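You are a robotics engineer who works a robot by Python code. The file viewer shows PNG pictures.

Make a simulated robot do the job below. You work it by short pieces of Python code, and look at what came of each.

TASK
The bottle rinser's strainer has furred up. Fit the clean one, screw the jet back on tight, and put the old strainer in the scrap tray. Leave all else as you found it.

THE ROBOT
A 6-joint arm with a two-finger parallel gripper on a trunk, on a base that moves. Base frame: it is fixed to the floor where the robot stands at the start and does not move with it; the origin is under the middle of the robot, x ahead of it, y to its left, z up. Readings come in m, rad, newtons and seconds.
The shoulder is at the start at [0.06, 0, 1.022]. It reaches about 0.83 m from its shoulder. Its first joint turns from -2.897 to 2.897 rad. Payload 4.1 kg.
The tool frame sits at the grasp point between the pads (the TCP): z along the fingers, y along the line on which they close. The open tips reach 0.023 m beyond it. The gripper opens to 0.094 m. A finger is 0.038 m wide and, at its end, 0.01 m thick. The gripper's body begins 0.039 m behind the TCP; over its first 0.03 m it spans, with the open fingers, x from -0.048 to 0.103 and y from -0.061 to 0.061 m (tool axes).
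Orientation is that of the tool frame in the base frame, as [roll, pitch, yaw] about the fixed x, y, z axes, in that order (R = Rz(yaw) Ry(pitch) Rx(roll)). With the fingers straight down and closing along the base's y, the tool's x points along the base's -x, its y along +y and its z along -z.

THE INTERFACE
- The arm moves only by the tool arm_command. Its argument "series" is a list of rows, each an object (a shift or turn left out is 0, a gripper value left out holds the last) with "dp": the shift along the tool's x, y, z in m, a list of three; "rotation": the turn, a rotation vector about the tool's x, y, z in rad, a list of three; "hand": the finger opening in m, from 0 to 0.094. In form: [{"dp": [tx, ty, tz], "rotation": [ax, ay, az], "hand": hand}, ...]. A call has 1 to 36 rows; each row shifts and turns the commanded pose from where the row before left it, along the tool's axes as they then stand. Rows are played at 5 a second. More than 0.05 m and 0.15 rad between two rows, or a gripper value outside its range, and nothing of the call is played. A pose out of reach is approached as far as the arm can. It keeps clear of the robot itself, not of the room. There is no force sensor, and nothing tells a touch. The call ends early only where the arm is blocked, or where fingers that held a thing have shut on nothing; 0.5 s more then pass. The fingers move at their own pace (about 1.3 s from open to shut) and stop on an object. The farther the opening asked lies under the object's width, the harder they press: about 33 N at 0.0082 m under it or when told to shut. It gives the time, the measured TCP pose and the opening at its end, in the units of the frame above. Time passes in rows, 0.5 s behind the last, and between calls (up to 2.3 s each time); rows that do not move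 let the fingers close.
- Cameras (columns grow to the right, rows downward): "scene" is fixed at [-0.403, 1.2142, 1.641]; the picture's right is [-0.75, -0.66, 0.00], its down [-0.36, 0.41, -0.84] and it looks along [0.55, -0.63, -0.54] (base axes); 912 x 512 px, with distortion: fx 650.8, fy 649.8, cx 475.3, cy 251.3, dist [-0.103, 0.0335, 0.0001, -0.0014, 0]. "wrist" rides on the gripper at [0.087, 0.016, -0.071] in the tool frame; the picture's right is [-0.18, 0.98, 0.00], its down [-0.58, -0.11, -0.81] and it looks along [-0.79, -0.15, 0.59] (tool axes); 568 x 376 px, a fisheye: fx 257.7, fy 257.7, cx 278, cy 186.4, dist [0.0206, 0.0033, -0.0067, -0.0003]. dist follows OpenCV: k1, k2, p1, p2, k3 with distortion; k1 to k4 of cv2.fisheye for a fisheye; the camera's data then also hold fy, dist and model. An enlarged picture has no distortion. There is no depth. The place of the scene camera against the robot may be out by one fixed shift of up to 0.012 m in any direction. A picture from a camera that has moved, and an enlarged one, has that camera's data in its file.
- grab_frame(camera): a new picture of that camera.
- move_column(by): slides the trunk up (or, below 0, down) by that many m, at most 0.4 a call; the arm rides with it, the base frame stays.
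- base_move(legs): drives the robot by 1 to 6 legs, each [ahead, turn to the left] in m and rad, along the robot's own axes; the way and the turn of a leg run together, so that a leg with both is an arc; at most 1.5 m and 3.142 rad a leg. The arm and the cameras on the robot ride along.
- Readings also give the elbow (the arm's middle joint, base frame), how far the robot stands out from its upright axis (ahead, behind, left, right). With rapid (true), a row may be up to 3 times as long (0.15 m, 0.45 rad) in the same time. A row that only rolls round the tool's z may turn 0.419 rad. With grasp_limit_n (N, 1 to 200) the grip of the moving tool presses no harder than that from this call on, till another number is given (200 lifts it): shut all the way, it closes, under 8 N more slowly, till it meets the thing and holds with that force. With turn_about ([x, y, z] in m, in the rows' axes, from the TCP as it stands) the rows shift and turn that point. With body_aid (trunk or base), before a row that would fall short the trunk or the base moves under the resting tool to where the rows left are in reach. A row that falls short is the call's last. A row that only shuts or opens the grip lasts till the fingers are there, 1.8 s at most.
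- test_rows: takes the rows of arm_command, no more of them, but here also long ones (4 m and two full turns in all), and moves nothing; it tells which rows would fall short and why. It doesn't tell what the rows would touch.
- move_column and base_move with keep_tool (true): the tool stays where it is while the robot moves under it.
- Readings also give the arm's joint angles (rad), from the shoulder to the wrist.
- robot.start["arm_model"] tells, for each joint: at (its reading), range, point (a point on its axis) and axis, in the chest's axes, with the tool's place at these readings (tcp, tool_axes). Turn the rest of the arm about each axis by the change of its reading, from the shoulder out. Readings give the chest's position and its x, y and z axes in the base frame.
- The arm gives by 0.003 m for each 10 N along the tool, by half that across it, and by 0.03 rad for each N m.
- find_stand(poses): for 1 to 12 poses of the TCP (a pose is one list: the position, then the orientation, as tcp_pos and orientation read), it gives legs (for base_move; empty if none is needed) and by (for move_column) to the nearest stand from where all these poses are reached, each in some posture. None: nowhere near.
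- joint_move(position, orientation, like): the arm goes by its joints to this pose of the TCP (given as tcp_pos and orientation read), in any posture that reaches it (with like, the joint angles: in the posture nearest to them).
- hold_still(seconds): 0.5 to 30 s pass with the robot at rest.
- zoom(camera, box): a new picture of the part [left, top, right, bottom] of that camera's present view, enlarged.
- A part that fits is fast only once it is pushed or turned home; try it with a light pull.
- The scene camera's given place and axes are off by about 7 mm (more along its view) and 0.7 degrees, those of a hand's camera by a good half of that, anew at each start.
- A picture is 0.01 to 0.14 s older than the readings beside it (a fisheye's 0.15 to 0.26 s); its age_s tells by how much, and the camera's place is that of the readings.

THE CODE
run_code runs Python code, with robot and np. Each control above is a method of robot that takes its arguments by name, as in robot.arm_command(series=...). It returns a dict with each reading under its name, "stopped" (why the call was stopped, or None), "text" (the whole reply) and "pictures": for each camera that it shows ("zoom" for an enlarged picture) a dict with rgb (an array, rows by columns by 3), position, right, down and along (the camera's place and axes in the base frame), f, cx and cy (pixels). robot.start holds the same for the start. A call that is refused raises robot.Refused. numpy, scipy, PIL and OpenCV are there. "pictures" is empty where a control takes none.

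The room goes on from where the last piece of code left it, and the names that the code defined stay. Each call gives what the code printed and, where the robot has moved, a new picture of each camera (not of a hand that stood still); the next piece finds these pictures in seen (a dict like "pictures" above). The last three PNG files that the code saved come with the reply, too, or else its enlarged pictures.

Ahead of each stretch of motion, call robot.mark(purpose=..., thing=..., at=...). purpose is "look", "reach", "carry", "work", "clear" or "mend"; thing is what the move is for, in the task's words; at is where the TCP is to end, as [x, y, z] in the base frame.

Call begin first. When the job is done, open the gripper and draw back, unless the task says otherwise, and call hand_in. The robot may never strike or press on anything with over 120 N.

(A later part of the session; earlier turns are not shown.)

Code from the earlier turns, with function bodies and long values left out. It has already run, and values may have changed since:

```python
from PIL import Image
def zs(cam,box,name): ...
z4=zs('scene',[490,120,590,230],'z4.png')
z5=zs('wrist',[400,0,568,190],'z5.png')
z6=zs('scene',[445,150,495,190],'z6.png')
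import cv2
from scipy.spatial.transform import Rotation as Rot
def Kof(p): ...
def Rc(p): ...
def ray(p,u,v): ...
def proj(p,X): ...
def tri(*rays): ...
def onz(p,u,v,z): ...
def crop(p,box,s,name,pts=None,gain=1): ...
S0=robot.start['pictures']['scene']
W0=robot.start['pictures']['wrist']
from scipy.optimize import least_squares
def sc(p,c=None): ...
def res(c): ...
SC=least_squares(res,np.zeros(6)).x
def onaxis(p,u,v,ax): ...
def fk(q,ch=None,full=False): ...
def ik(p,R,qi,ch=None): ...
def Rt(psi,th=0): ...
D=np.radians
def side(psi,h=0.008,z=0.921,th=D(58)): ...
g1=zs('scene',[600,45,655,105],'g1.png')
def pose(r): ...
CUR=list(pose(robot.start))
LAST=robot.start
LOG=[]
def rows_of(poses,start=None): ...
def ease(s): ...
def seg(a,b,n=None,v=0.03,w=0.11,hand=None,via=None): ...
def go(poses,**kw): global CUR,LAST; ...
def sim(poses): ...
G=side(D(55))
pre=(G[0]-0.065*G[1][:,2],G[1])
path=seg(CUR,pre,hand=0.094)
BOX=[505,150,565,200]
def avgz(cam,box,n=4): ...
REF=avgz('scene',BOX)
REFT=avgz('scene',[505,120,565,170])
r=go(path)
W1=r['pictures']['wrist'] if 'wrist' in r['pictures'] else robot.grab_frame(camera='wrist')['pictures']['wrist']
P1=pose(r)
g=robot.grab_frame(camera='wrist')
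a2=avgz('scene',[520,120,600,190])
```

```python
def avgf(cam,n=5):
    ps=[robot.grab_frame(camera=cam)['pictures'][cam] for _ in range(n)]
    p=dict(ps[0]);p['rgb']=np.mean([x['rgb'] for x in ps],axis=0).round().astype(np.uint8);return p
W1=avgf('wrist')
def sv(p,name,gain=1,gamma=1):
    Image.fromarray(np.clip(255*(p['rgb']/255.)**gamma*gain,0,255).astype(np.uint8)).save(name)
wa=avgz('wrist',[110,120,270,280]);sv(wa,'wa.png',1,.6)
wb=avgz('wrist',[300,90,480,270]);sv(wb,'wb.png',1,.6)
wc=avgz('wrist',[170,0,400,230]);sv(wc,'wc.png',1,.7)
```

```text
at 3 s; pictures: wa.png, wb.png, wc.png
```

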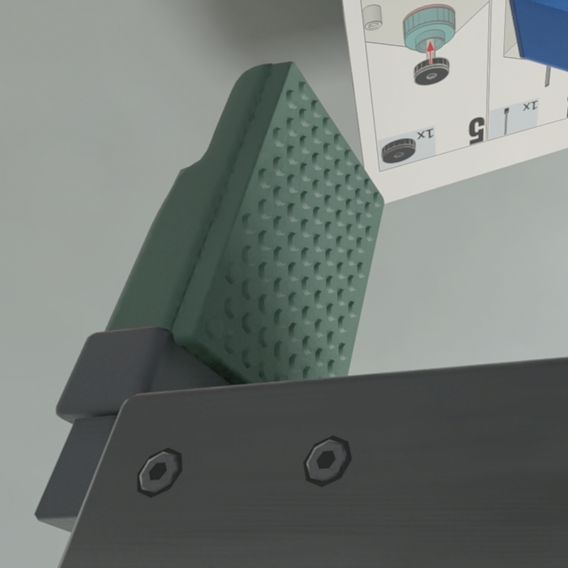

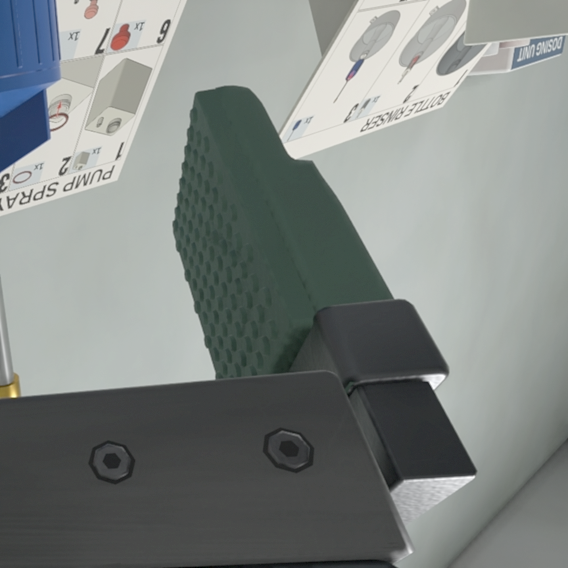

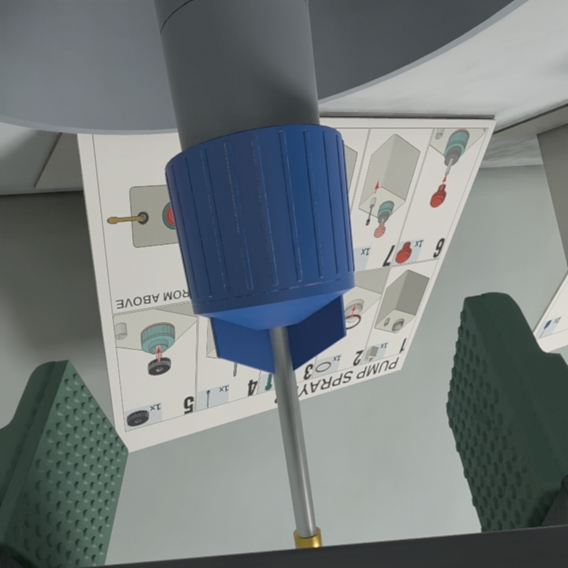

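```python
from scipy.ndimage import map_coordinates,gaussian_filter1d
def snap(p,u,v,n=(1,0),w=4):
    n=np.array(n,float);n/=np.linalg.norm(n);t=np.array([-n[1],n[0]]);s=np.arange(-w-2,w+2.01,0.1)
    im=p['rgb'].astype(float)
    pr=np.mean([[map_coordinates(im[...,c],[v+s*n[1]+k*t[1],u+s*n[0]+k*t[0]],order=1) for c in range(3)] for k in(-2,-1,0,1,2)],axis=0)
    gr=np.linalg.norm(gaussian_filter1d(pr,7,axis=1,order=1),axis=0);gr[np.abs(s)>w]=0
    k=s[np.argmax(gr)];return (u+k*n[0],v+k*n[1])
P0=pose(robot.start)
MT=np.array([0.0868,0.0178,-0.0716]);MR=Rot.from_matrix([P0[1].T@Rc(W0),P1[1].T@Rc(W1)]).mean().as_matrix()
WC=np.zeros(6)
def wcx(p,c=None):
    c=WC if c is None else c
    q=dict(p);R=Rc(p);Rn=R@Rot.from_rotvec(c[:3]).as_matrix()
    q['right'],q['down'],q['along']=Rn.T;q['position']=p['position']+R@c[3:];return q
def toolof(p):
    R=Rot.from_matrix(Rc(p)).as_matrix()@MR.T;return p['position']-R@MT,R
wd=avgz('wrist',[10,10,170,120]);sv(wd,'wd.png',1,.7)
V0=dict(fx=.018,fy=.0472,fz=.023,sx=.0225,sz=-.047,s1=.02,s2=.038,ax=.4343,ay=-.002,rc=.0272,rt=.0038,rk=.021,zn=1.0175,stx=.6585,sty=-.0017,stz=.8693,tx=.39,ty=-.39,tz=.8025)
SG=dict(fx=.001,fy=.0005,fz=.0007)
TOOLOBS=[('w',wa,None,lambda v:[v['fx'],-v['fy'],v['fz']],(291,62),2),('w',wa,None,lambda v:[-v['fx'],-v['fy'],v['fz']],(384,203),2),
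('w',wb,None,lambda v:[v['fx'],v['fy'],v['fz']],(196,93),2),('w',wb,None,lambda v:[-v['fx'],v['fy'],v['fz']],(174,226),3),
('w',wa,None,lambda v:[v['sx'],-v['s2'],v['sz']],(160,472),.7),('w',wa,None,lambda v:[v['sx'],-v['s1'],v['sz']],(327.5,461),.7),
('w',wb,None,lambda v:[v['sx'],v['s1'],v['sz']],(112,461.5),.7),('w',wb,None,lambda v:[v['sx'],v['s2'],v['sz']],(288.5,450.5),.7),
('s',a2,toolof(W1),lambda v:[-v['fx'],-v['fy'],v['fz']],(315,165),3),('s',a2,toolof(W1),lambda v:[v['fx'],-v['fy'],v['fz']],(368,250),3),
('s',g1,toolof(W0),lambda v:[-v['fx'],-v['fy'],v['fz']],(431,398),5),('s',g1,toolof(W0),lambda v:[v['fx'],-v['fy'],v['fz']],(532,423),5)]
CYL=[]
def addc(k,p,key,pts,axk=('ax','ay'),n=(1,0),sg=0.0004):
    for uv in pts: CYL.append((k,p,key,snap(p,*uv,n=n),axk,sg))
addc('w',wc,'rc',[(171,200),(189,285),(345,160),(353,260)])
addc('w',wc,'rk',[(165,60),(178,130),(310,40),(317,105)])
addc('w',wc,'rt',[(279,400),(298,400),(296,520),(314,520)])
addc('s',REF,'rc',[(344,185),(340,290),(566,195),(559,300)])
addc('s',REF,'rk',[(358,380),(353,490),(526,380),(521,490)])
addc('s',REF,'rt',[(448,30),(480,30)])
addc('w',z5,'rt',[(520,431),(513,446)],n=(-.4,1),sg=.0008)
PTS=[('s',z6,lambda v:[v['stx'],v['sty'],v['stz']],(423,146),3),('w',z5,lambda v:[v['stx'],v['sty'],v['stz']],(244.5,542),1),
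('s',z4,lambda v:[v['tx'],v['ty'],v['tz']],(839,213),3),('w',W0,lambda v:[v['tx'],v['ty'],v['tz']],(225,33),1),
('s',a2,lambda v:[v['ax'],v['ay'],v['zn']],(288.5,95.5),2),('w',wc,lambda v:[v['ax'],v['ay'],v['zn']],(307,531),2)]
KEYS=list(V0)
def bres(x):
    v=dict(zip(KEYS,x[12:]));cam=lambda k,p: sc(p,x[:6]) if k=='s' else wcx(p,x[6:12])
    R=[]
    for k,p,T,f,uv,sg in TOOLOBS:
        T=toolof(p) if T is None else T
        R+=list((proj(cam(k,p),T[0]+T[1]@np.array(f(v)))[0]-uv)/sg)
    for k,p,f,uv,sg in PTS: R+=list((proj(cam(k,p),np.array(f(v)))[0]-uv)/sg)
    for k,p,key,uv,axk,sg in CYL:
        o,d=ray(cam(k,p),*uv);dd=d[:2]/np.linalg.norm(d[:2]);e=np.array([v[axk[0]],v[axk[1]]])-o[:2]
        R.append((abs(dd[0]*e[1]-dd[1]*e[0])-v[key])/sg)
    R+=list(x[:3]/.009)+list(x[3:6]/.007)+list(x[6:9]/.005)+list(x[9:12]/.003)+[(v[k]-V0[k])/SG[k] for k in SG]
    return np.array(R)
def solve():
    global SC,WC,V,KEYS
    KEYS=list(V0)
    s=least_squares(bres,np.r_[SC,WC,[V0[k] for k in KEYS]],x_scale=1e-3,loss='soft_l1')
    SC,WC=s.x[:6],s.x[6:12];V=dict(zip(KEYS,s.x[12:]))
    sd=np.sqrt(np.diag(np.linalg.pinv(s.jac.T@s.jac)))
    print(SC,WC,sd[:12]);print({k:(round(float(V[k]),4),round(float(e),4)) for k,e in zip(KEYS,sd[12:])});print(s.fun.round(1))
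solve();print(toolof(W1)[0],toolof(W0)[0])
```

```text
[ 0.001   0.0116 -0.0093 -0.0001  0.0023 -0.0033] [ 0.0012 -0.0011 -0.0009 -0.0027 -0.0011 -0.0032] [0.0032 0.0031 0.0035 0.006  0.0054 0.0069 0.0038 0.0023 0.0011 0.0004 0.0008 0.0012]
{'fx': (0.0189, 0.0003), 'fy': (0.048, 0.0005), 'fz': (0.0228, 0.0007), 'sx': (0.0266, 0.001), 'sz': (-0.0482, 0.001), 's1': (0.0216, 0.0004), 's2': (0.0394, 0.0008), 'ax': (0.4335, 0.0007), 'ay': (-0.0027, 0.0009), 'rc': (0.0271, 0.0002), 'rt': (0.0038, 0.0002), 'rk': (0.0207, 0.0002), 'zn': (1.0153, 0.001), 'stx': (0.6567, 0.0016), 'sty': (-0.0024, 0.0013), 'stz': (0.8678, 0.0016), 'tx': (0.3893, 0.0018), 'ty': (-0.3931, 0.0018), 'tz': (0.8004, 0.0032)}
[ 0.2 -0.3  0.1 -0.3 -0.1  0.1 -0.5  2.6 -0.4  0.2  0.3 -0.4  0.4  0.9 -0.4 -0.4  0.9  1.3 -0.9 -0.9  0.6 -0.2  0.8  0.   0.   0.1  0.   0.3 -0.4
 -0.1 -0.1 -0.2 -0.3 -0.  -0.6  0.1 -0.3 -0.4 -0.2  0.1 -0.3 -0.   0.2 -0.2  0.9  0.2 -0.3 -3.1  0.5 -1.2  0.6  0.7  0.6  0.3 -0.6  0.1  0.4  0.3
 -0.5 -0.   0.1  1.3 -1.  -0.   0.3 -0.5  0.2 -0.2 -0.2 -0.9 -0.4 -1.1  0.9  1.6 -0.3]
[ 0.3997 -0.0527  0.9606] [ 0.379  -0.3204  1.0569]
at 3 s; pictures: wd.png
```

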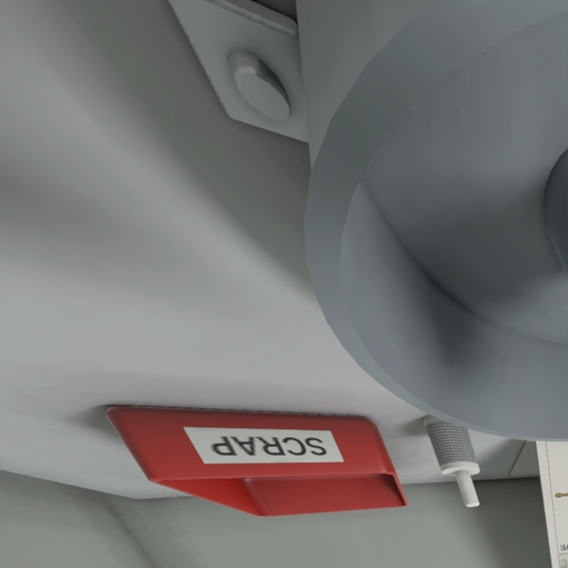

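```python
AX=np.array([V['ax'],V['ay']])
CUR[0]=np.array([0.3997,-0.0529,0.9602])
G=side(D(55),h=0.009,z=0.920)
robot.mark(purpose='reach',thing='jet',at=[float(x) for x in G[0]])
r=go(seg(CUR,G,n=5))
W2=avgf('wrist');print(toolof(W2)[0])
w2=avgz('wrist',[150,0,420,250]);sv(w2,'w2.png',1,.7)
a3=avgz('scene',[500,120,600,210]);sv(a3,'a3.png',1,.8)
```

```text
t 4.6 stop None tcp [ 0.4276 -0.008   0.9167] err [-0.0008  0.0021 -0.0033] roterr [ 0.002   0.0016 -0.0024] open 0.0938 q [0.438, 0.346, 0.0, 2.372, 1.471, 0.995, -2.635]
[ 0.4294 -0.0081  0.9169]
at 5 s; pictures: scene, wrist, w2.png, a3.png
```

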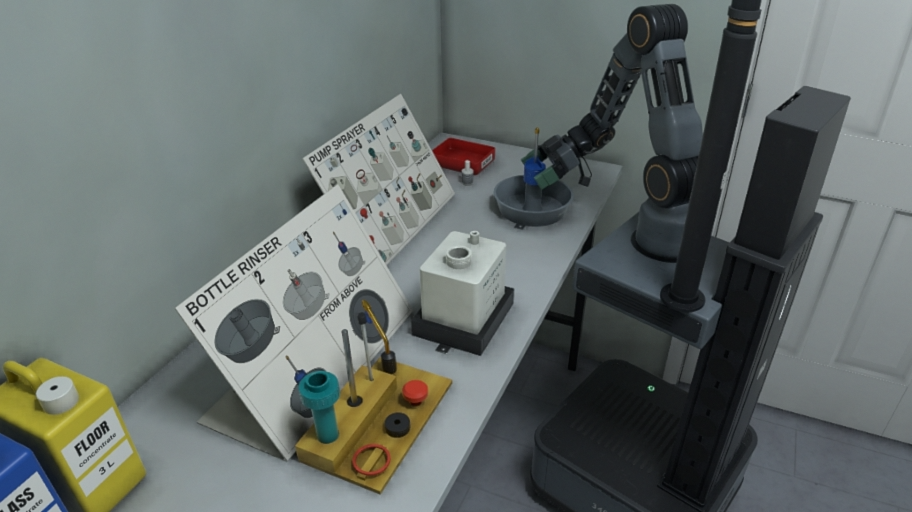

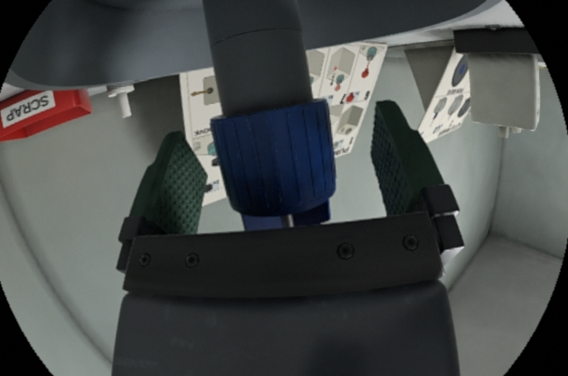

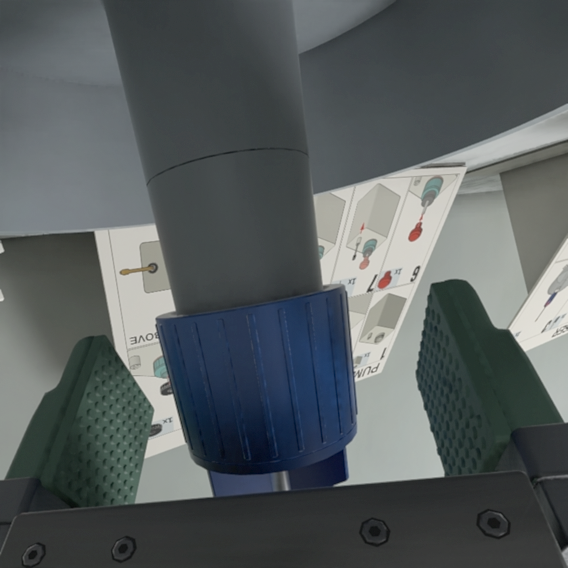

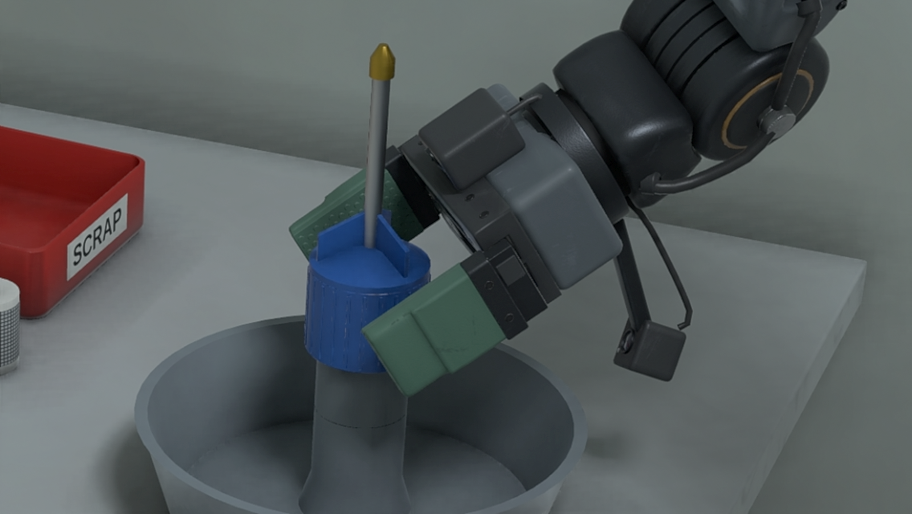

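```python
print(fk(np.array(r['joint angles']),np.array(r['chest position']))[0],r['chest position'])
def fitaxis(p,obs,x0,n=(1,0),free_r=False):
    rs=[(ray(wcx(p),*snap(p,*uv,n=n)),rad) for uv,rad in obs]
    def f(x):
        out=[]
        for (o,d),rad in rs:
            dd=d[:2]/np.linalg.norm(d[:2]);e=x-o[:2];out.append(abs(dd[0]*e[1]-dd[1]*e[0])-rad)
        return np.array(out)*1000
    s=least_squares(f,x0,x_scale=1e-3);return s.x,s.fun
ax2=fitaxis(w2,[((163,350),.0271),((181,425),.0271),((350,320),.0271),((356,395),.0271),((121,80),.0207),((166,260),.0207),((300,80),.0207),((318,240),.0207)],AX)
print(ax2)
T=toolof(W2)
print(T[1].T@(np.r_[ax2[0],T[0][2]]-T[0]))
print(proj(sc(a3),T[0]+T[1]@np.array([-V['fx'],-V['fy'],V['fz']])),(289,228))
for p,uv in ((w2,(229,152)),(wc,(190,1))):
    o,d=ray(wcx(p),*uv);a=ax2[0] if p is w2 else AX
    e=o[:2]-a;t=min(np.roots([d[:2]@d[:2],2*e@d[:2],e@e-.0207**2]));print('seam z',(o+t*d)[2])
for p,uv in ((w2,(250,306)),(wc,(255,128))):
    o,d=ray(wcx(p),*snap(p,*uv,n=(0,1)));a=ax2[0] if p is w2 else AX
    e=o[:2]-a;t=min(np.roots([d[:2]@d[:2],2*e@d[:2],e@e-.0268**2]));print('cap bottom z',(o+t*d)[2])
```

```text
[ 0.4295 -0.0098  0.9158] [0.0012, -0.0005, 1.0205]
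(array([ 0.4352, -0.0027]), array([-0.036 , -0.1337, -0.0116,  0.0896,  0.1219,  0.0594, -0.0039, -0.0598]))
[-0.0041 -0.0017  0.0066]
[[287.1392 233.7819]] (289, 228)
seam z 0.8546890987389878
seam z 0.8560364447445756
cap bottom z 0.8848069684697439
cap bottom z 0.8867465880715215
at 5 s; pictures: none, as the robot has not moved
```

```python
AX=np.array([0.434,-0.003])
CUR[0]=np.r_[AX,0.917]-CUR[1]@np.array([-0.0041,-0.0017,0.0066])
H=0.008
G=side(D(55),h=H,z=0.918)
r=go([(G[0],G[1],0.094),(G[0],G[1],0.0)])
path=[side(D(55+75*ease(i/14)),h=H,z=0.918+0.0009*ease(i/14)) for i in range(1,15)]
robot.mark(purpose='work',thing='jet',at=[float(x) for x in path[-1][0]])
if 0.045<r['opening']<0.058:
    wg=avgz('wrist',[150,0,420,250]);sv(wg,'wg.png',1,.7)
    r=go(path)
w3=avgz('wrist',[150,0,420,250]);sv(w3,'w3.png',1,.7)
b1=avgz('scene',BOX);sv(b1,'b1.png',1,.8);t1=avgz('scene',[505,120,565,170])
```

```text
t 6.1 stop None tcp [ 0.4291 -0.0097  0.9181] err [-0.0003 -0.0001  0.0001] roterr [ 0.0017  0.0011 -0.0033] open 0.0529 q [0.44, 0.346, 0.0, 2.368, 1.47, 0.997, -2.632]
t 9.3 stop None tcp [ 0.4394 -0.0109  0.9191] err [ 0.0003 -0.0018  0.0002] roterr [-0.0011  0.0009 -0.0081] open 0.0529 q [0.258, 0.723, 0.0, 1.66, 0.517, 1.66, -2.726]
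at 9 s; pictures: scene, wrist, wg.png, w3.png, b1.png
```

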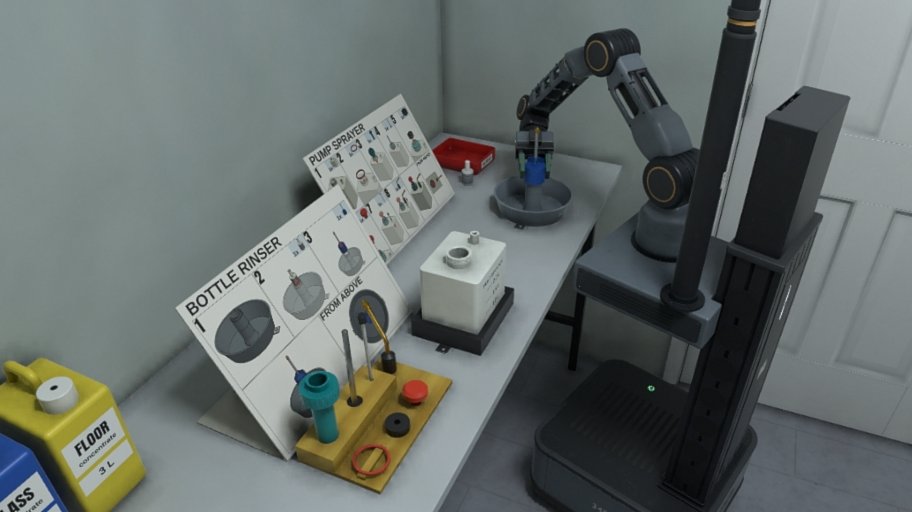

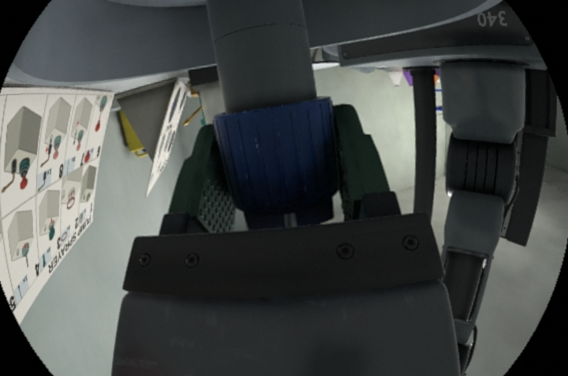

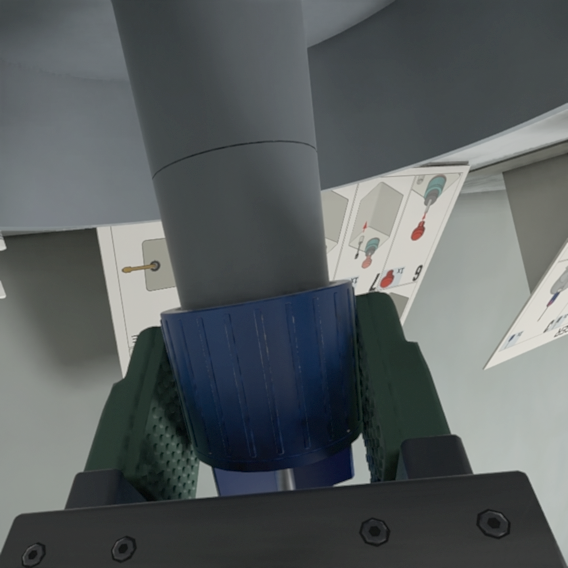

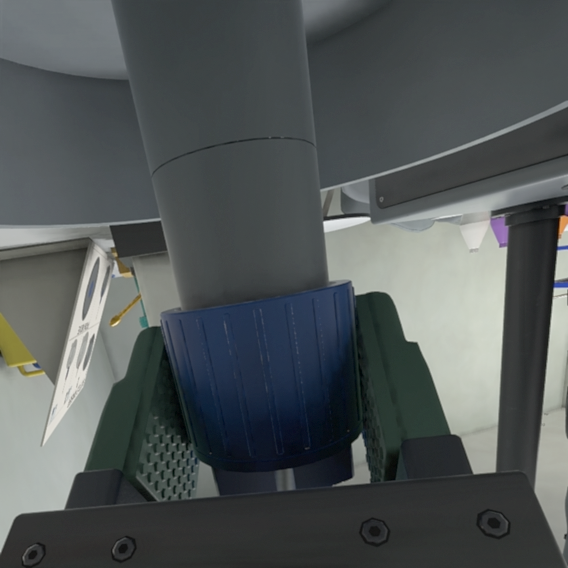

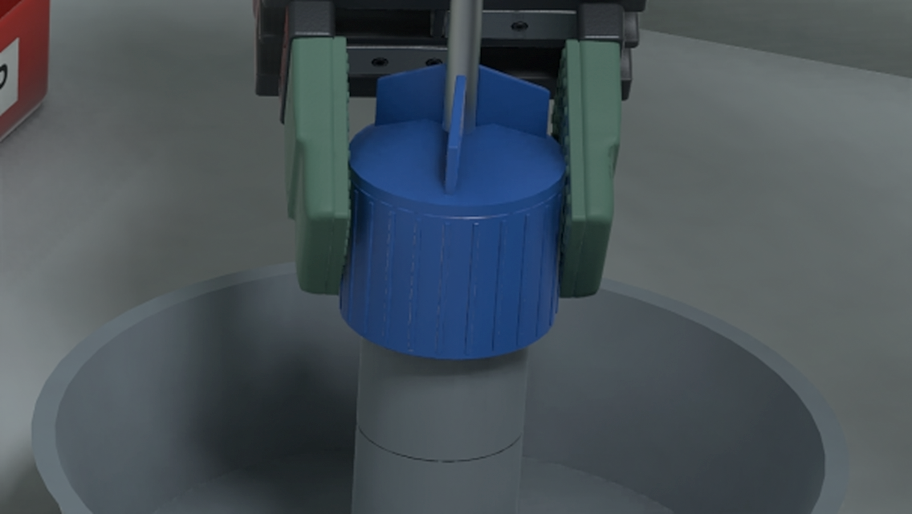

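```python
def capbot(p,v0,w=6):
    return np.mean([snap(p,u,v0,n=(0,1),w=w)[1] for u in (430,440,450,460)])
def gold(p):
    im=p['rgb'].astype(float);m=np.clip((im[...,0]-im[...,2])/(im[...,0]+im[...,2]+10),0,1);m=np.clip((m-0.15)/0.2,0,1)*(im[...,1]>0.5*im[...,0])
    m[:,:380]=0;m[:,560:]=0
    n,l,st,c=cv2.connectedComponentsWithStats((m>0).astype(np.uint8));k=1+np.argmax(st[1:,4]);m=m*(l==k)
    yy,xx=np.mgrid[:m.shape[0],:m.shape[1]];return (m*xx).sum()/m.sum(),(m*yy).sum()/m.sum(),m.sum()
print(capbot(REF,361),capbot(b1,358));print(gold(REFT),gold(t1))
print(onaxis(sc(REF),445,capbot(b1,358),AX)-onaxis(sc(REF),445,capbot(REF,361),AX))
print(onaxis(sc(t1),*gold(t1)[:2],AX),onaxis(sc(REFT),*gold(REFT)[:2],AX))
sv(t1,'t1.png',1,.8);sv(REFT,'t0.png',1,.8)
```

```text
360.45 358.15
(np.float64(477.59513563027383), np.float64(111.39616890793036), np.float64(2415.832869803792)) (np.float64(478.098700906494), np.float64(108.87337876333436), np.float64(2441.032663714237))
[0.     0.     0.0006]
[ 0.4338 -0.0031  1.0207] [ 0.4339 -0.0031  1.0201]
at 9 s; pictures: t1.png, t0.png
```

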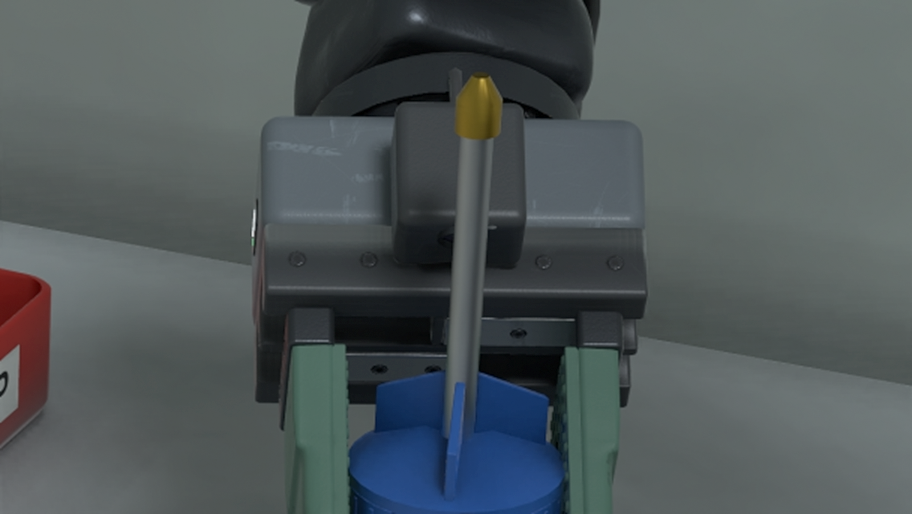

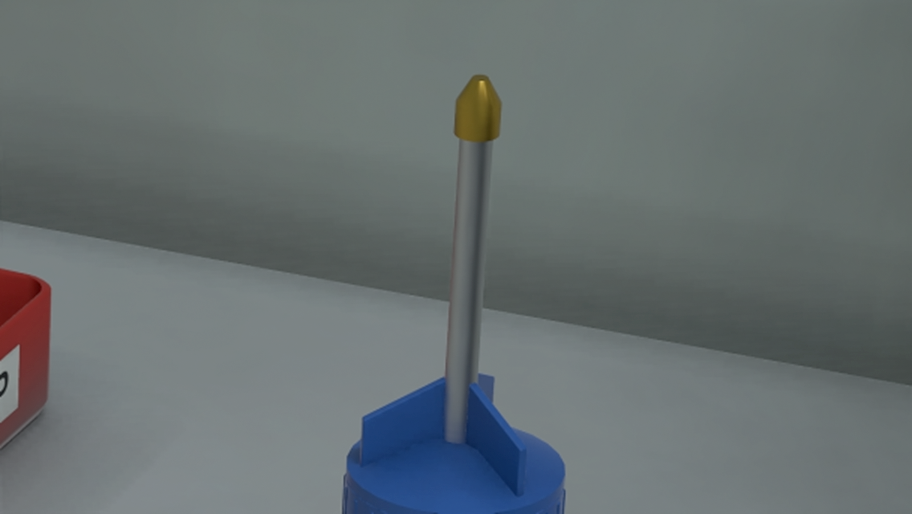

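```python
from scipy.interpolate import PchipInterpolator
def orbit(keys):
    K=np.array(keys,float);f=PchipInterpolator(K[:,0],K[:,1:]);out=[]
    for i in range(1,int(K[-1,0])+1):
        psi,th,h,z,hand=f(i);p,R=side(D(psi),h=h,z=z,th=D(th));out.append((p,R,float(np.clip(hand,0,0.094))))
    return out
def clear(P,top=1.031):
    zs_=np.linspace(0.93,top,40);X=(np.c_[np.tile(AX,(40,1)),zs_]-P[0])@P[1]
    def bd(lo,hi): return np.linalg.norm(np.maximum(np.maximum(np.array(lo)-X,X-np.array(hi)),0),axis=1).min()
    return round(min(bd([-.028,-.06,-.1],[.028,.06,-.039]),bd([-.05,-.02,-.09],[0,.02,-.041]))-.0055,4)
path=orbit([[0,130,58,.008,.919,.07],[2,126,58,.012,.945,.07],[5,110,52,.014,1.0,.07],[8,82,26,.007,1.018,.055],[12,25,0,0,1.02,.035],[20,-132,0,0,1.014,.035],[23,-162,0,0,1.010,.035]])
sim(path);print([clear(P) for P in path]);print([round(float(np.linalg.norm(x['rotation'])),2) for x in rows_of(path)])
print(robot.test_rows(series=rows_of(path))['text'])
```

```text
[ 0.4405 -0.0111  0.931 ] [ 0.2649  0.689   0.      1.671   0.5291  1.6764 -2.7091] 0.0 0.29 wrist [ 0.534  -0.1285  1.0248]
[ 0.4411 -0.0127  0.945 ] [ 0.2786  0.6534  0.      1.6835  0.5539  1.6849 -2.6783] 0.0 0.32 wrist [ 0.5293 -0.1341  1.0388]
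[ 0.4409 -0.014   0.9639] [ 0.2956  0.5942  0.      1.711   0.5872  1.6786 -2.6304] 0.0 0.33 wrist [ 0.5199 -0.14    1.0599]
[ 0.4401 -0.0153  0.9851] [ 0.3153  0.512   0.      1.7548  0.6247  1.6445 -2.5619] 0.0 0.36 wrist [ 0.5049 -0.145   1.0866]
[ 0.4388 -0.0162  1.    ] [ 0.3328  0.4285  0.      1.8106  0.6584  1.579  -2.4864] 0.0 0.43 wrist [ 0.4865 -0.1472  1.109 ]
[ 0.4367 -0.0153  1.0085] [ 0.3316  0.3222  0.      1.8897  0.6618  1.4471 -2.3792] 0.0 0.56 wrist [ 0.4634 -0.1387  1.1326]
[ 0.4345 -0.0127  1.0149] [ 0.2946  0.1955  0.      1.9753  0.6083  1.2656 -2.1885] 0.0 0.59 wrist [ 0.4393 -0.115   1.1593]
[ 0.433  -0.0099  1.018 ] [ 0.2351  0.0998  0.      2.0379  0.5098  1.1069 -1.9221] 0.0 0.53 wrist [ 0.4222 -0.0868  1.1771]
[ 0.4324 -0.0075  1.0189] [ 0.1624  0.0436  0.      2.0709  0.3639  0.9982 -1.5758] 0.0 0.49 wrist [ 0.4138 -0.0581  1.1874]
[ 0.4326 -0.0051  1.0195] [ 0.0795  0.0323  0.      2.0621  0.1704  0.974  -1.1481] 0.0 0.5 wrist [ 0.4167 -0.0287  1.1942]
[ 0.4335 -0.0035  1.0199] [ 0.0231  0.0577  0.      2.0245  0.0366  1.0252 -0.756 ] 0.0 0.54 wrist [ 0.4273 -0.0089  1.1967]
[ 0.434 -0.003  1.02 ] [ 0.0069  0.0773  0.      2.0003  0.0001  1.0639 -0.4433] 0.0 0.57 wrist [ 0.434 -0.003  1.197]
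[ 0.434  -0.003   1.0199] [ 0.0069  0.0775  0.      2.0006  0.0001  1.0634 -0.1328] 0.0 0.57 wrist [ 0.434  -0.003   1.1969]
[ 0.434  -0.003   1.0194] [0.0069 0.078  0.     2.0013 0.0001 1.0622 0.2208] 0.0 0.56 wrist [ 0.434  -0.003   1.1964]
[ 0.434  -0.003   1.0188] [0.0069 0.0788 0.     2.0024 0.0001 1.0603 0.6007] 0.0 0.56 wrist [ 0.434  -0.003   1.1958]
[ 0.434 -0.003  1.018] [0.0069 0.0799 0.     2.0037 0.0001 1.058  0.9896] 0.0 0.56 wrist [ 0.434 -0.003  1.195]
[ 0.434  -0.003   1.0171] [0.0069 0.0811 0.     2.0052 0.0001 1.0552 1.3708] 0.0 0.56 wrist [ 0.434  -0.003   1.1941]
[ 0.434  -0.003   1.0161] [0.0069 0.0824 0.     2.0069 0.0001 1.0522 1.727 ] 0.0 0.56 wrist [ 0.434  -0.003   1.1931]
[ 0.434 -0.003  1.015] [0.0069 0.0838 0.     2.0086 0.0001 1.0492 2.0414] 0.0 0.56 wrist [ 0.434 -0.003  1.192]
[ 0.434 -0.003  1.014] [0.0069 0.0851 0.     2.0103 0.0001 1.0461 2.2969] 0.0 0.56 wrist [ 0.434 -0.003  1.191]
[ 0.434  -0.003   1.0128] [0.0069 0.0866 0.     2.0122 0.0001 1.0427 2.502 ] 0.0 0.5 wrist [ 0.434  -0.003   1.1898]
[ 0.434  -0.003   1.0115] [0.0069 0.0885 0.     2.0144 0.0001 1.0386 2.6765] 0.0 0.33 wrist [ 0.434  -0.003   1.1885]
[ 0.434 -0.003  1.01 ] [0.0069 0.0905 0.     2.0168 0.0001 1.0343 2.8205] 0.0 0.18 wrist [ 0.434 -0.003  1.187]
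[np.float64(0.0132), np.float64(0.0148), np.float64(0.0148), np.float64(0.0204), np.float64(0.0259), np.float64(0.0267), np.float64(0.026), np.float64(0.0249), np.float64(0.0234), np.float64(0.0225), np.float64(0.0224), np.float64(0.0225), np.float64(0.0224), np.float64(0.0219), np.float64(0.0213), np.float64(0.0205), np.float64(0.0196), np.float64(0.0186), np.float64(0.0175), np.float64(0.0165), np.float64(0.0153), np.float64(0.014), np.float64(0.0125)]
[0.03, 0.04, 0.07, 0.1, 0.13, 0.18, 0.24, 0.25, 0.26, 0.28, 0.29, 0.28, 0.31, 0.35, 0.38, 0.39, 0.38, 0.36, 0.31, 0.26, 0.21, 0.17, 0.14]
every row is in reach
at 9 s; pictures: scene, wrist
```

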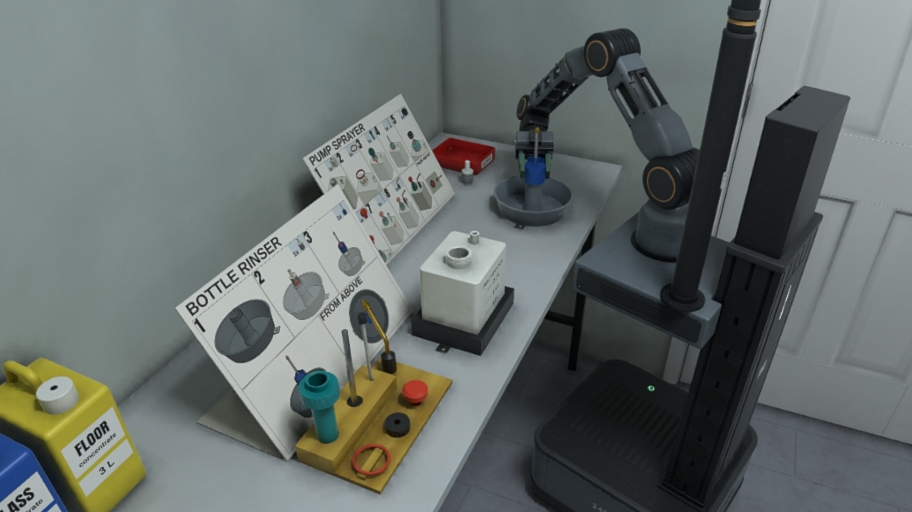

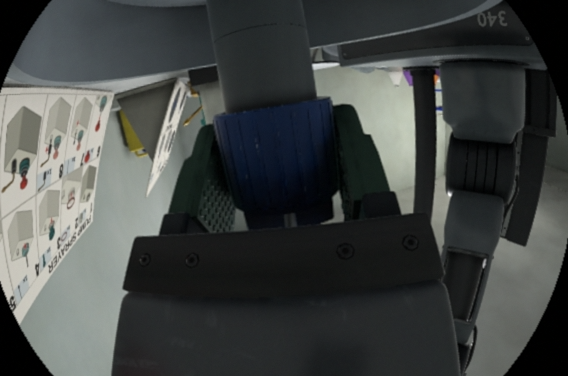

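```python
def top(psi,z,hand=None,ax=None): return (np.r_[AX if ax is None else ax,z],Rt(D(psi)),hand)
def prof(n):
    v=np.minimum(1,np.minimum(np.arange(1,n+1),np.arange(n,0,-1))/2.5);return np.cumsum(v)/v.sum()
path=orbit([[0,130,58,.008,.9189,.07],[2,128,58,.012,.945,.07],[5,118,50,.014,.998,.07],[9,100,26,.007,1.016,.055],[14,70,0,0,1.011,.035]])
path+=[top(70-232*s,1.011,.035) for s in prof(13)]
print([round(float(np.linalg.norm(x['rotation'])),2) for x in rows_of(path)],min(clear(P) for P in path))
robot.mark(purpose='reach',thing='jet',at=[float(x) for x in path[-1][0]])
r=go([(CUR[0],CUR[1],0.07)]+path)
w4=avgz('wrist',[150,0,420,250]);sv(w4,'w4.png',1,.7);print(toolof(w4)[0],fk(np.array(r['joint angles']),np.array(r['chest position']))[0])
TB=[505,110,565,160]
t2=avgz('scene',TB);sv(t2,'t2.png',1,.8)
```

```text
[0.01, 0.02, 0.05, 0.08, 0.09, 0.11, 0.13, 0.14, 0.14, 0.13, 0.14, 0.14, 0.14, 0.14, 0.14, 0.28, 0.36, 0.36, 0.36, 0.36, 0.36, 0.36, 0.36, 0.36, 0.36, 0.28, 0.14] 0.0132
t 15.9 stop None tcp [ 0.4336 -0.0031  1.01  ] err [-0.0004 -0.0001 -0.001 ] roterr [-0.0009  0.0008 -0.0082] open 0.035 q [0.01, 0.096, 0.0, 2.012, 0.0, 1.035, 2.822]
[ 0.432  -0.0005  1.0104] [ 0.4349 -0.0042  1.0094]
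at 16 s; pictures: scene, wrist, w4.png, t2.png
```

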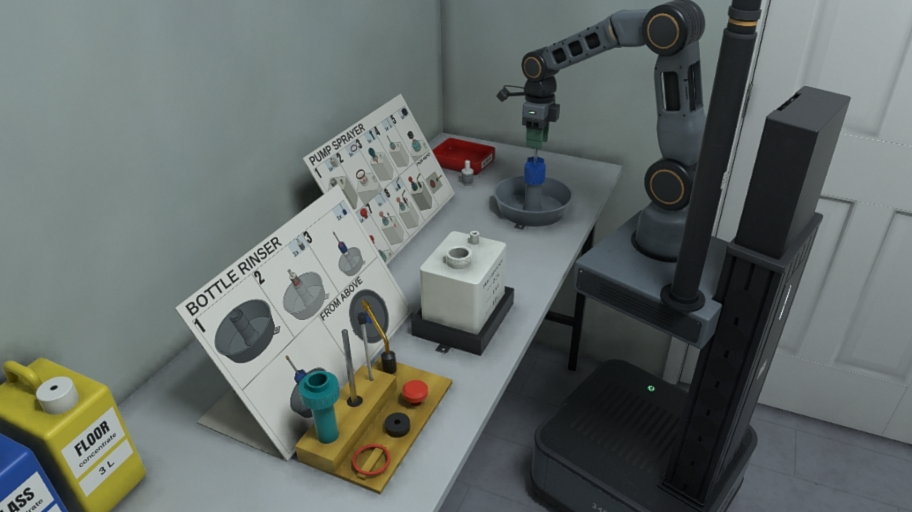

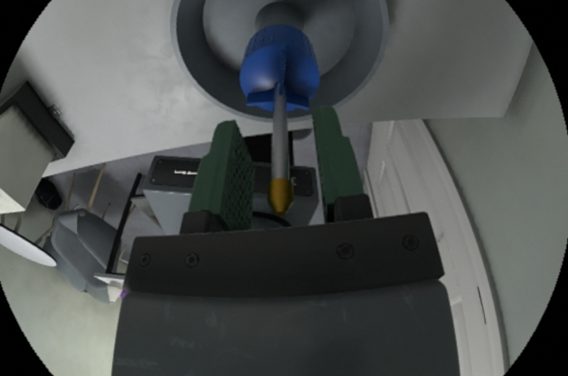

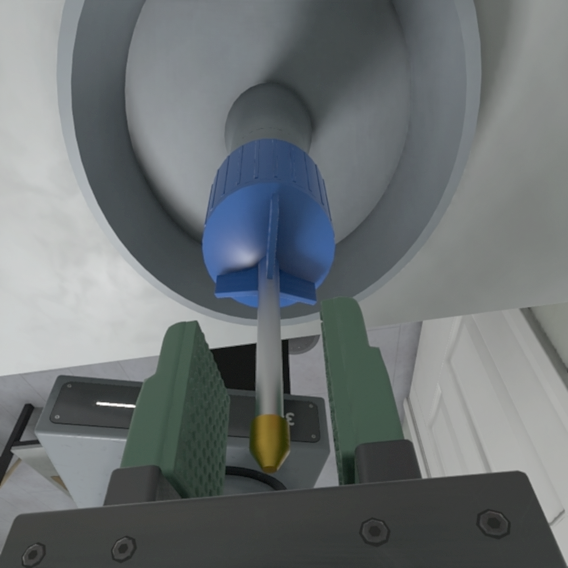

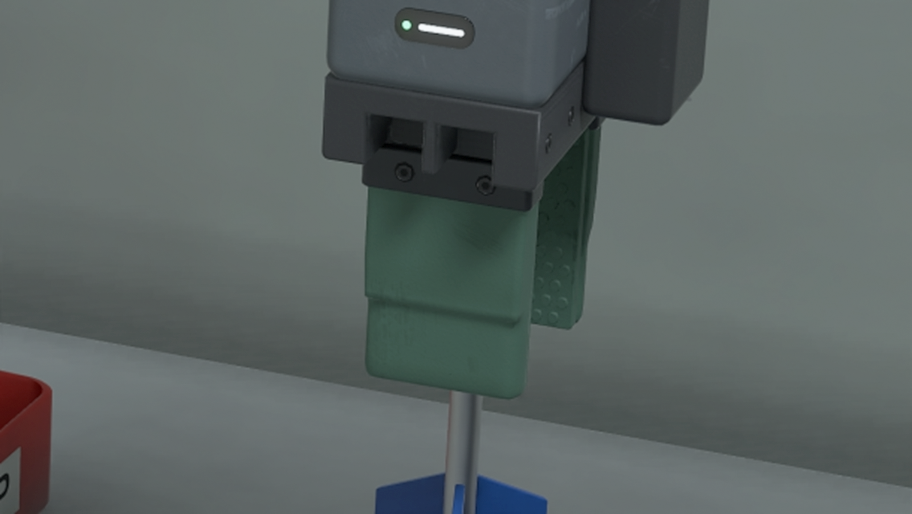

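```python
def wt(p,T=None):
    T=(np.zeros(3),np.eye(3)) if T is None else T
    q=dict(p);q['position']=T[0]+T[1]@MT;q['right'],q['down'],q['along']=(T[1]@MR).T;return wcx(q)
def fitjet(p,cyl,circ,x0,zs0):
    q=wt(p)
    A=[(ray(q,*snap(p,*uv)),rad) for uv,rad in cyl]
    B=[(ray(q,*snap(p,*uv,n=n)),rad,k) for uv,n,rad,k in circ]
    def f(x):
        out=[]
        for (o,d),rad in A:
            dd=d[:2]/np.linalg.norm(d[:2]);e=x[:2]-o[:2];out.append(abs(dd[0]*e[1]-dd[1]*e[0])-rad)
        for (o,d),rad,k in B:
            X=o+d*(x[2+k]-o[2])/d[2];out.append(np.linalg.norm(X[:2]-x[:2])-rad)
        return np.array(out)*1000
    s=least_squares(f,np.r_[x0,zs0],x_scale=1e-3);return s.x,s.fun.round(2)
print(fitjet(w4,[((257,340),.0038),((281,340),.0038),((256,400),.0038),((283,385),.0038),((211,195),.0271),((207,215),.0271),((325,185),.0271),((330,210),.0271)],[],[0,0],[]))
L=snap(t2,366,345);Rr=snap(t2,586,285);tl=snap(t2,448,410);tr=snap(t2,482,410);tl2=snap(t2,445,465);tr2=snap(t2,478,465)
print(L,Rr,tl,tr,tl2,tr2)
def az(p,uv):
    o,d=ray(sc(p),*uv);return np.arctan2(d[1],d[0])
dist=np.linalg.norm(AX-S0['position'][:2])
print('hand left of tube by',((az(t2,L)+az(t2,Rr))/2-(az(t2,tl)+az(t2,tr))/2)*dist,'width',(az(t2,L)-az(t2,Rr))*dist)
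q=wt(w4);o,d=ray(q,271,470);print('tip z at x=0',o+d*(0-o[0])/d[0])
crop(t2,[340,180,620,440],3,'c.png',gain=2,pts=[L,Rr,tl,tr])
```

```text
(array([0.0025, 0.0005]), array([ 0.3 ,  0.14, -0.94,  0.1 ,  0.24,  0.23, -0.21, -0.25]))
(np.float64(365.4), np.float64(345.0)) (np.float64(584.1), np.float64(285.0)) (np.float64(448.09999999999997), np.float64(410.0)) (np.float64(478.09999999999997), np.float64(410.0)) (np.float64(444.9), np.float64(465.0)) (np.float64(477.2), np.float64(465.0))
hand left of tube by -0.0012015642856003138 width 0.05139433799632897
tip z at x=0 [ 0.      0.0003 -0.0193]
at 16 s; pictures: c.png
```

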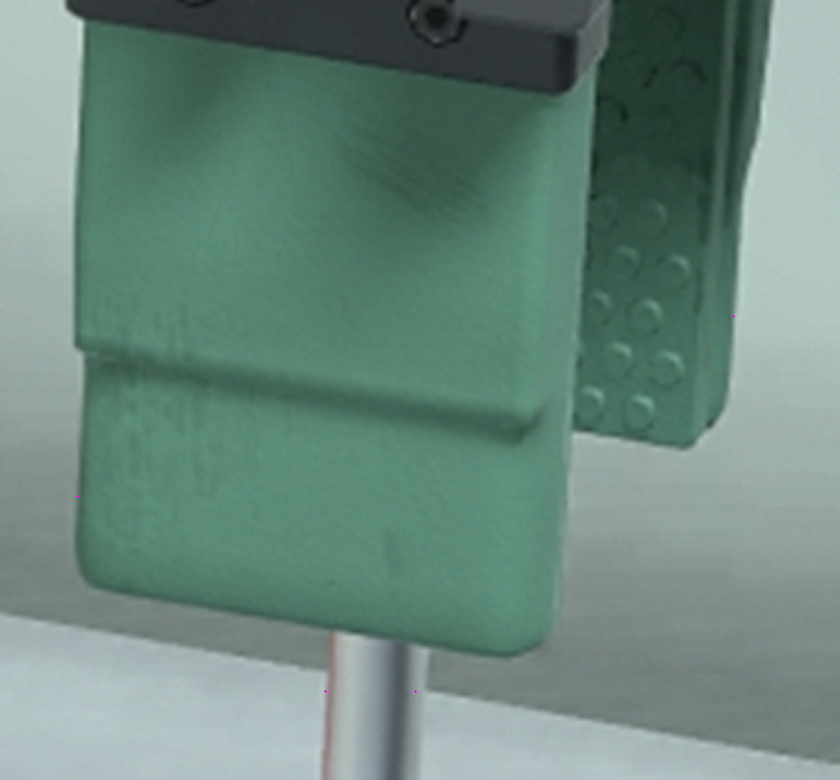

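```python
AX=AX+(CUR[1]@np.array([0.0014,0.0004,0]))[:2];print(AX)
def capz(show=None):
    p=avgz('scene',BOX,3)
    im=p['rgb'].astype(float);m=(im[...,2]-im[...,0])/(im[...,2]+im[...,0]+5)
    col=m[:,425:465].mean(1);v0=np.where(col>0.35)[0].max()
    v=capbot(p,v0,4)
    if show: sv(p,show,1,.8)
    return (onaxis(sc(p),445,v,AX)-onaxis(sc(p),445,360.45,AX))[2]*1000,p
r=go([top(-162,1.011,.035),top(-162,1.011,0.0)])
print('rise mm',capz()[0])
w5=avgz('wrist',[150,0,420,250]);sv(w5,'w5.png',1,.7)
path=[top(-162+324*s,1.011+0.004*s) for s in prof(19)]
robot.mark(purpose='work',thing='jet',at=[float(x) for x in path[-1][0]])
if 0.003<r['opening']<0.014: r=go(path)
print('rise mm',capz('b2.png')[0])
w6=avgz('wrist',[150,0,420,250]);sv(w6,'w6.png',1,.7)
```

```text
[ 0.4355 -0.0029]
t 16.9 stop None tcp [ 0.4345 -0.0026  1.0104] err [-0.001   0.0003 -0.0006] roterr [ 0.0003  0.0011 -0.0022] open 0.0099 q [0.009, 0.099, 0.0, 2.009, 0.0, 1.035, 2.822]
rise mm 0.6276551697075305
t 21.1 stop None tcp [ 0.4348 -0.0025  1.0144] err [-0.0007  0.0004 -0.0006] roterr [0.0001 0.0021 0.0022] open 0.0098 q [0.01, 0.098, 0.0, 2.004, 0.002, 1.044, -2.843]
rise mm 3.4210596562153084
at 21 s; pictures: scene, wrist, w5.png, b2.png, w6.png
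```

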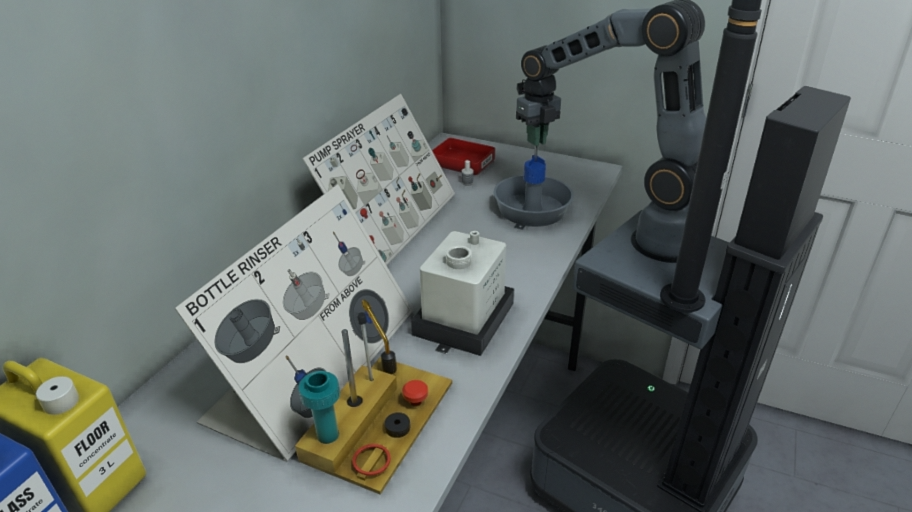

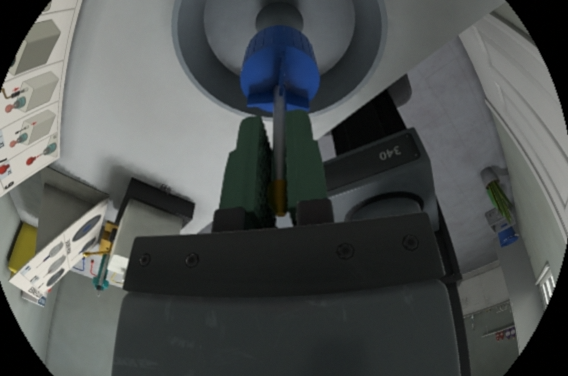

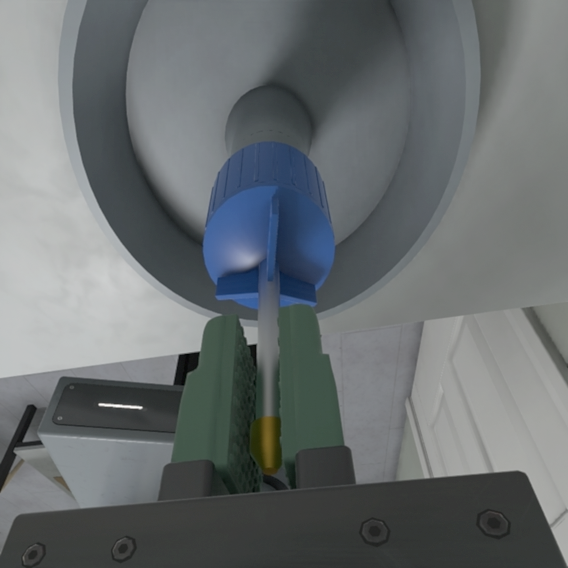

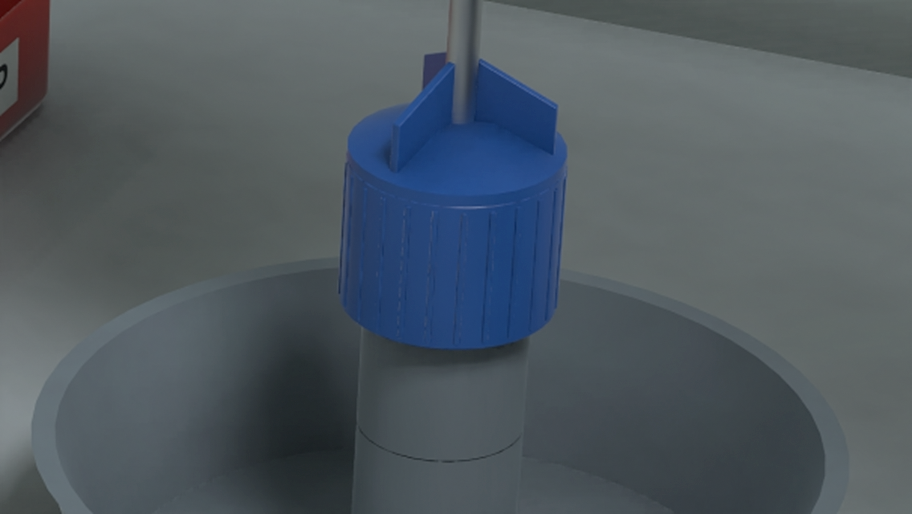

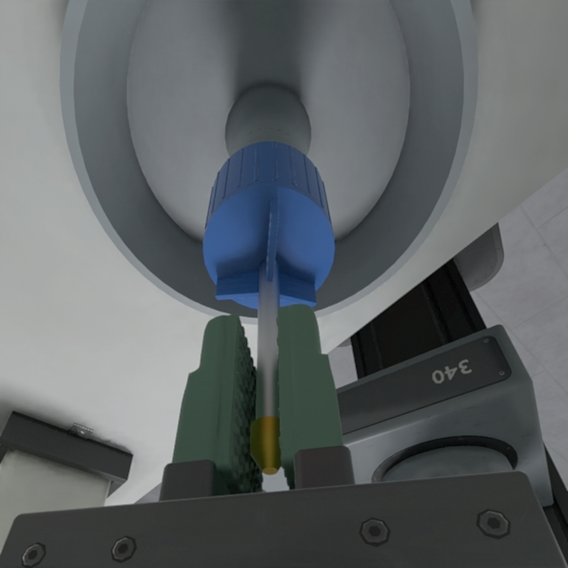

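```python
robot.mark(purpose='work',thing='jet',at=[float(AX[0]),float(AX[1]),1.018])
r=go([top(162,1.018)])
print('rise mm',capz('b2.png')[0])
```

```text
t 21.4 stop None tcp [ 0.4348 -0.0026  1.0144] err [-0.0007  0.0003 -0.0036] roterr [0.0001 0.0021 0.0022] open 0.0098 q [0.012, 0.096, 0.0, 2.005, 0.003, 1.044, -2.845]
rise mm 3.4558577158276815
at 21 s; pictures: scene, wrist, b2.png
```

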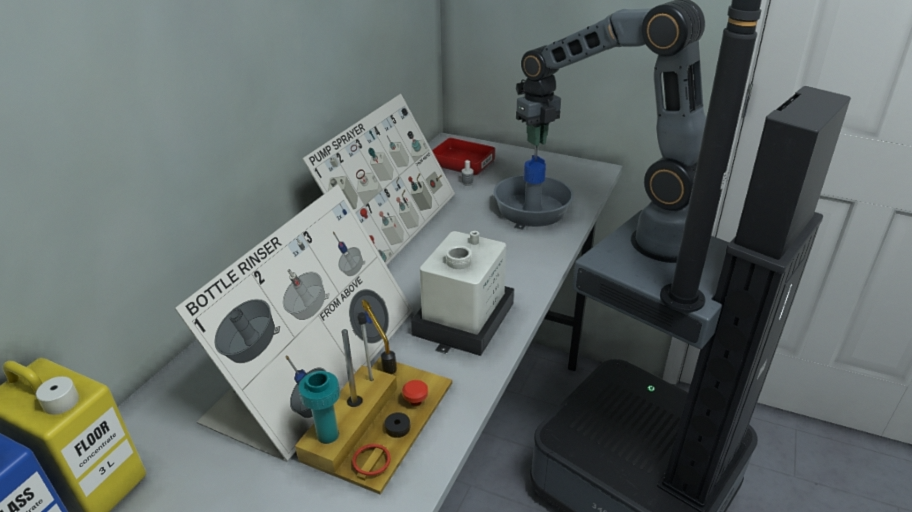

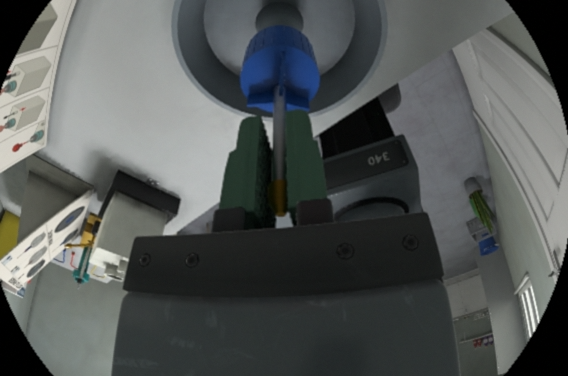

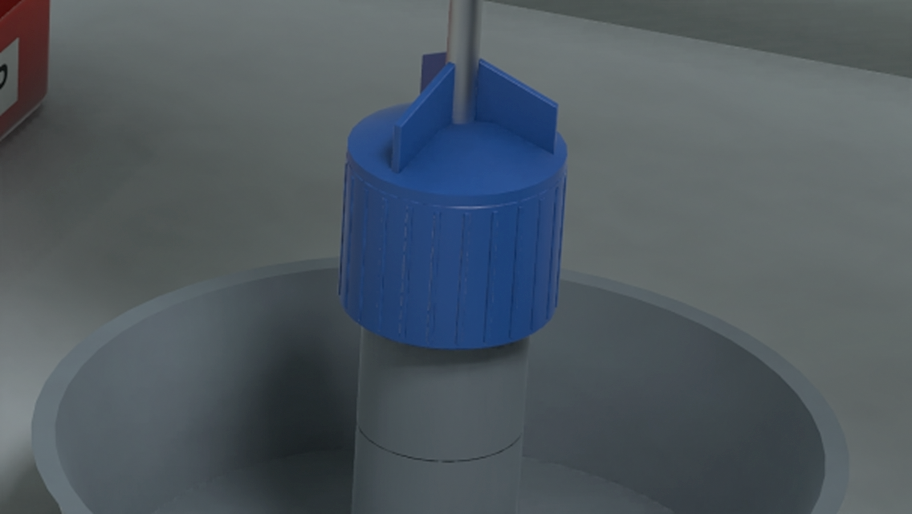

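```python
print('rise mm',capz()[0]);w7=avgz('wrist',[150,0,420,250],2);print(toolof(w7)[0],toolof(w6)[0],toolof(w5)[0]);sv(w7,'w7.png',1,.7)
```

```text
rise mm 3.4558577158276815
[ 0.4342 -0.0008  1.0135] [ 0.4343 -0.0008  1.0135] [ 0.4322 -0.0002  1.0109]
at 21 s; pictures: w7.png
```

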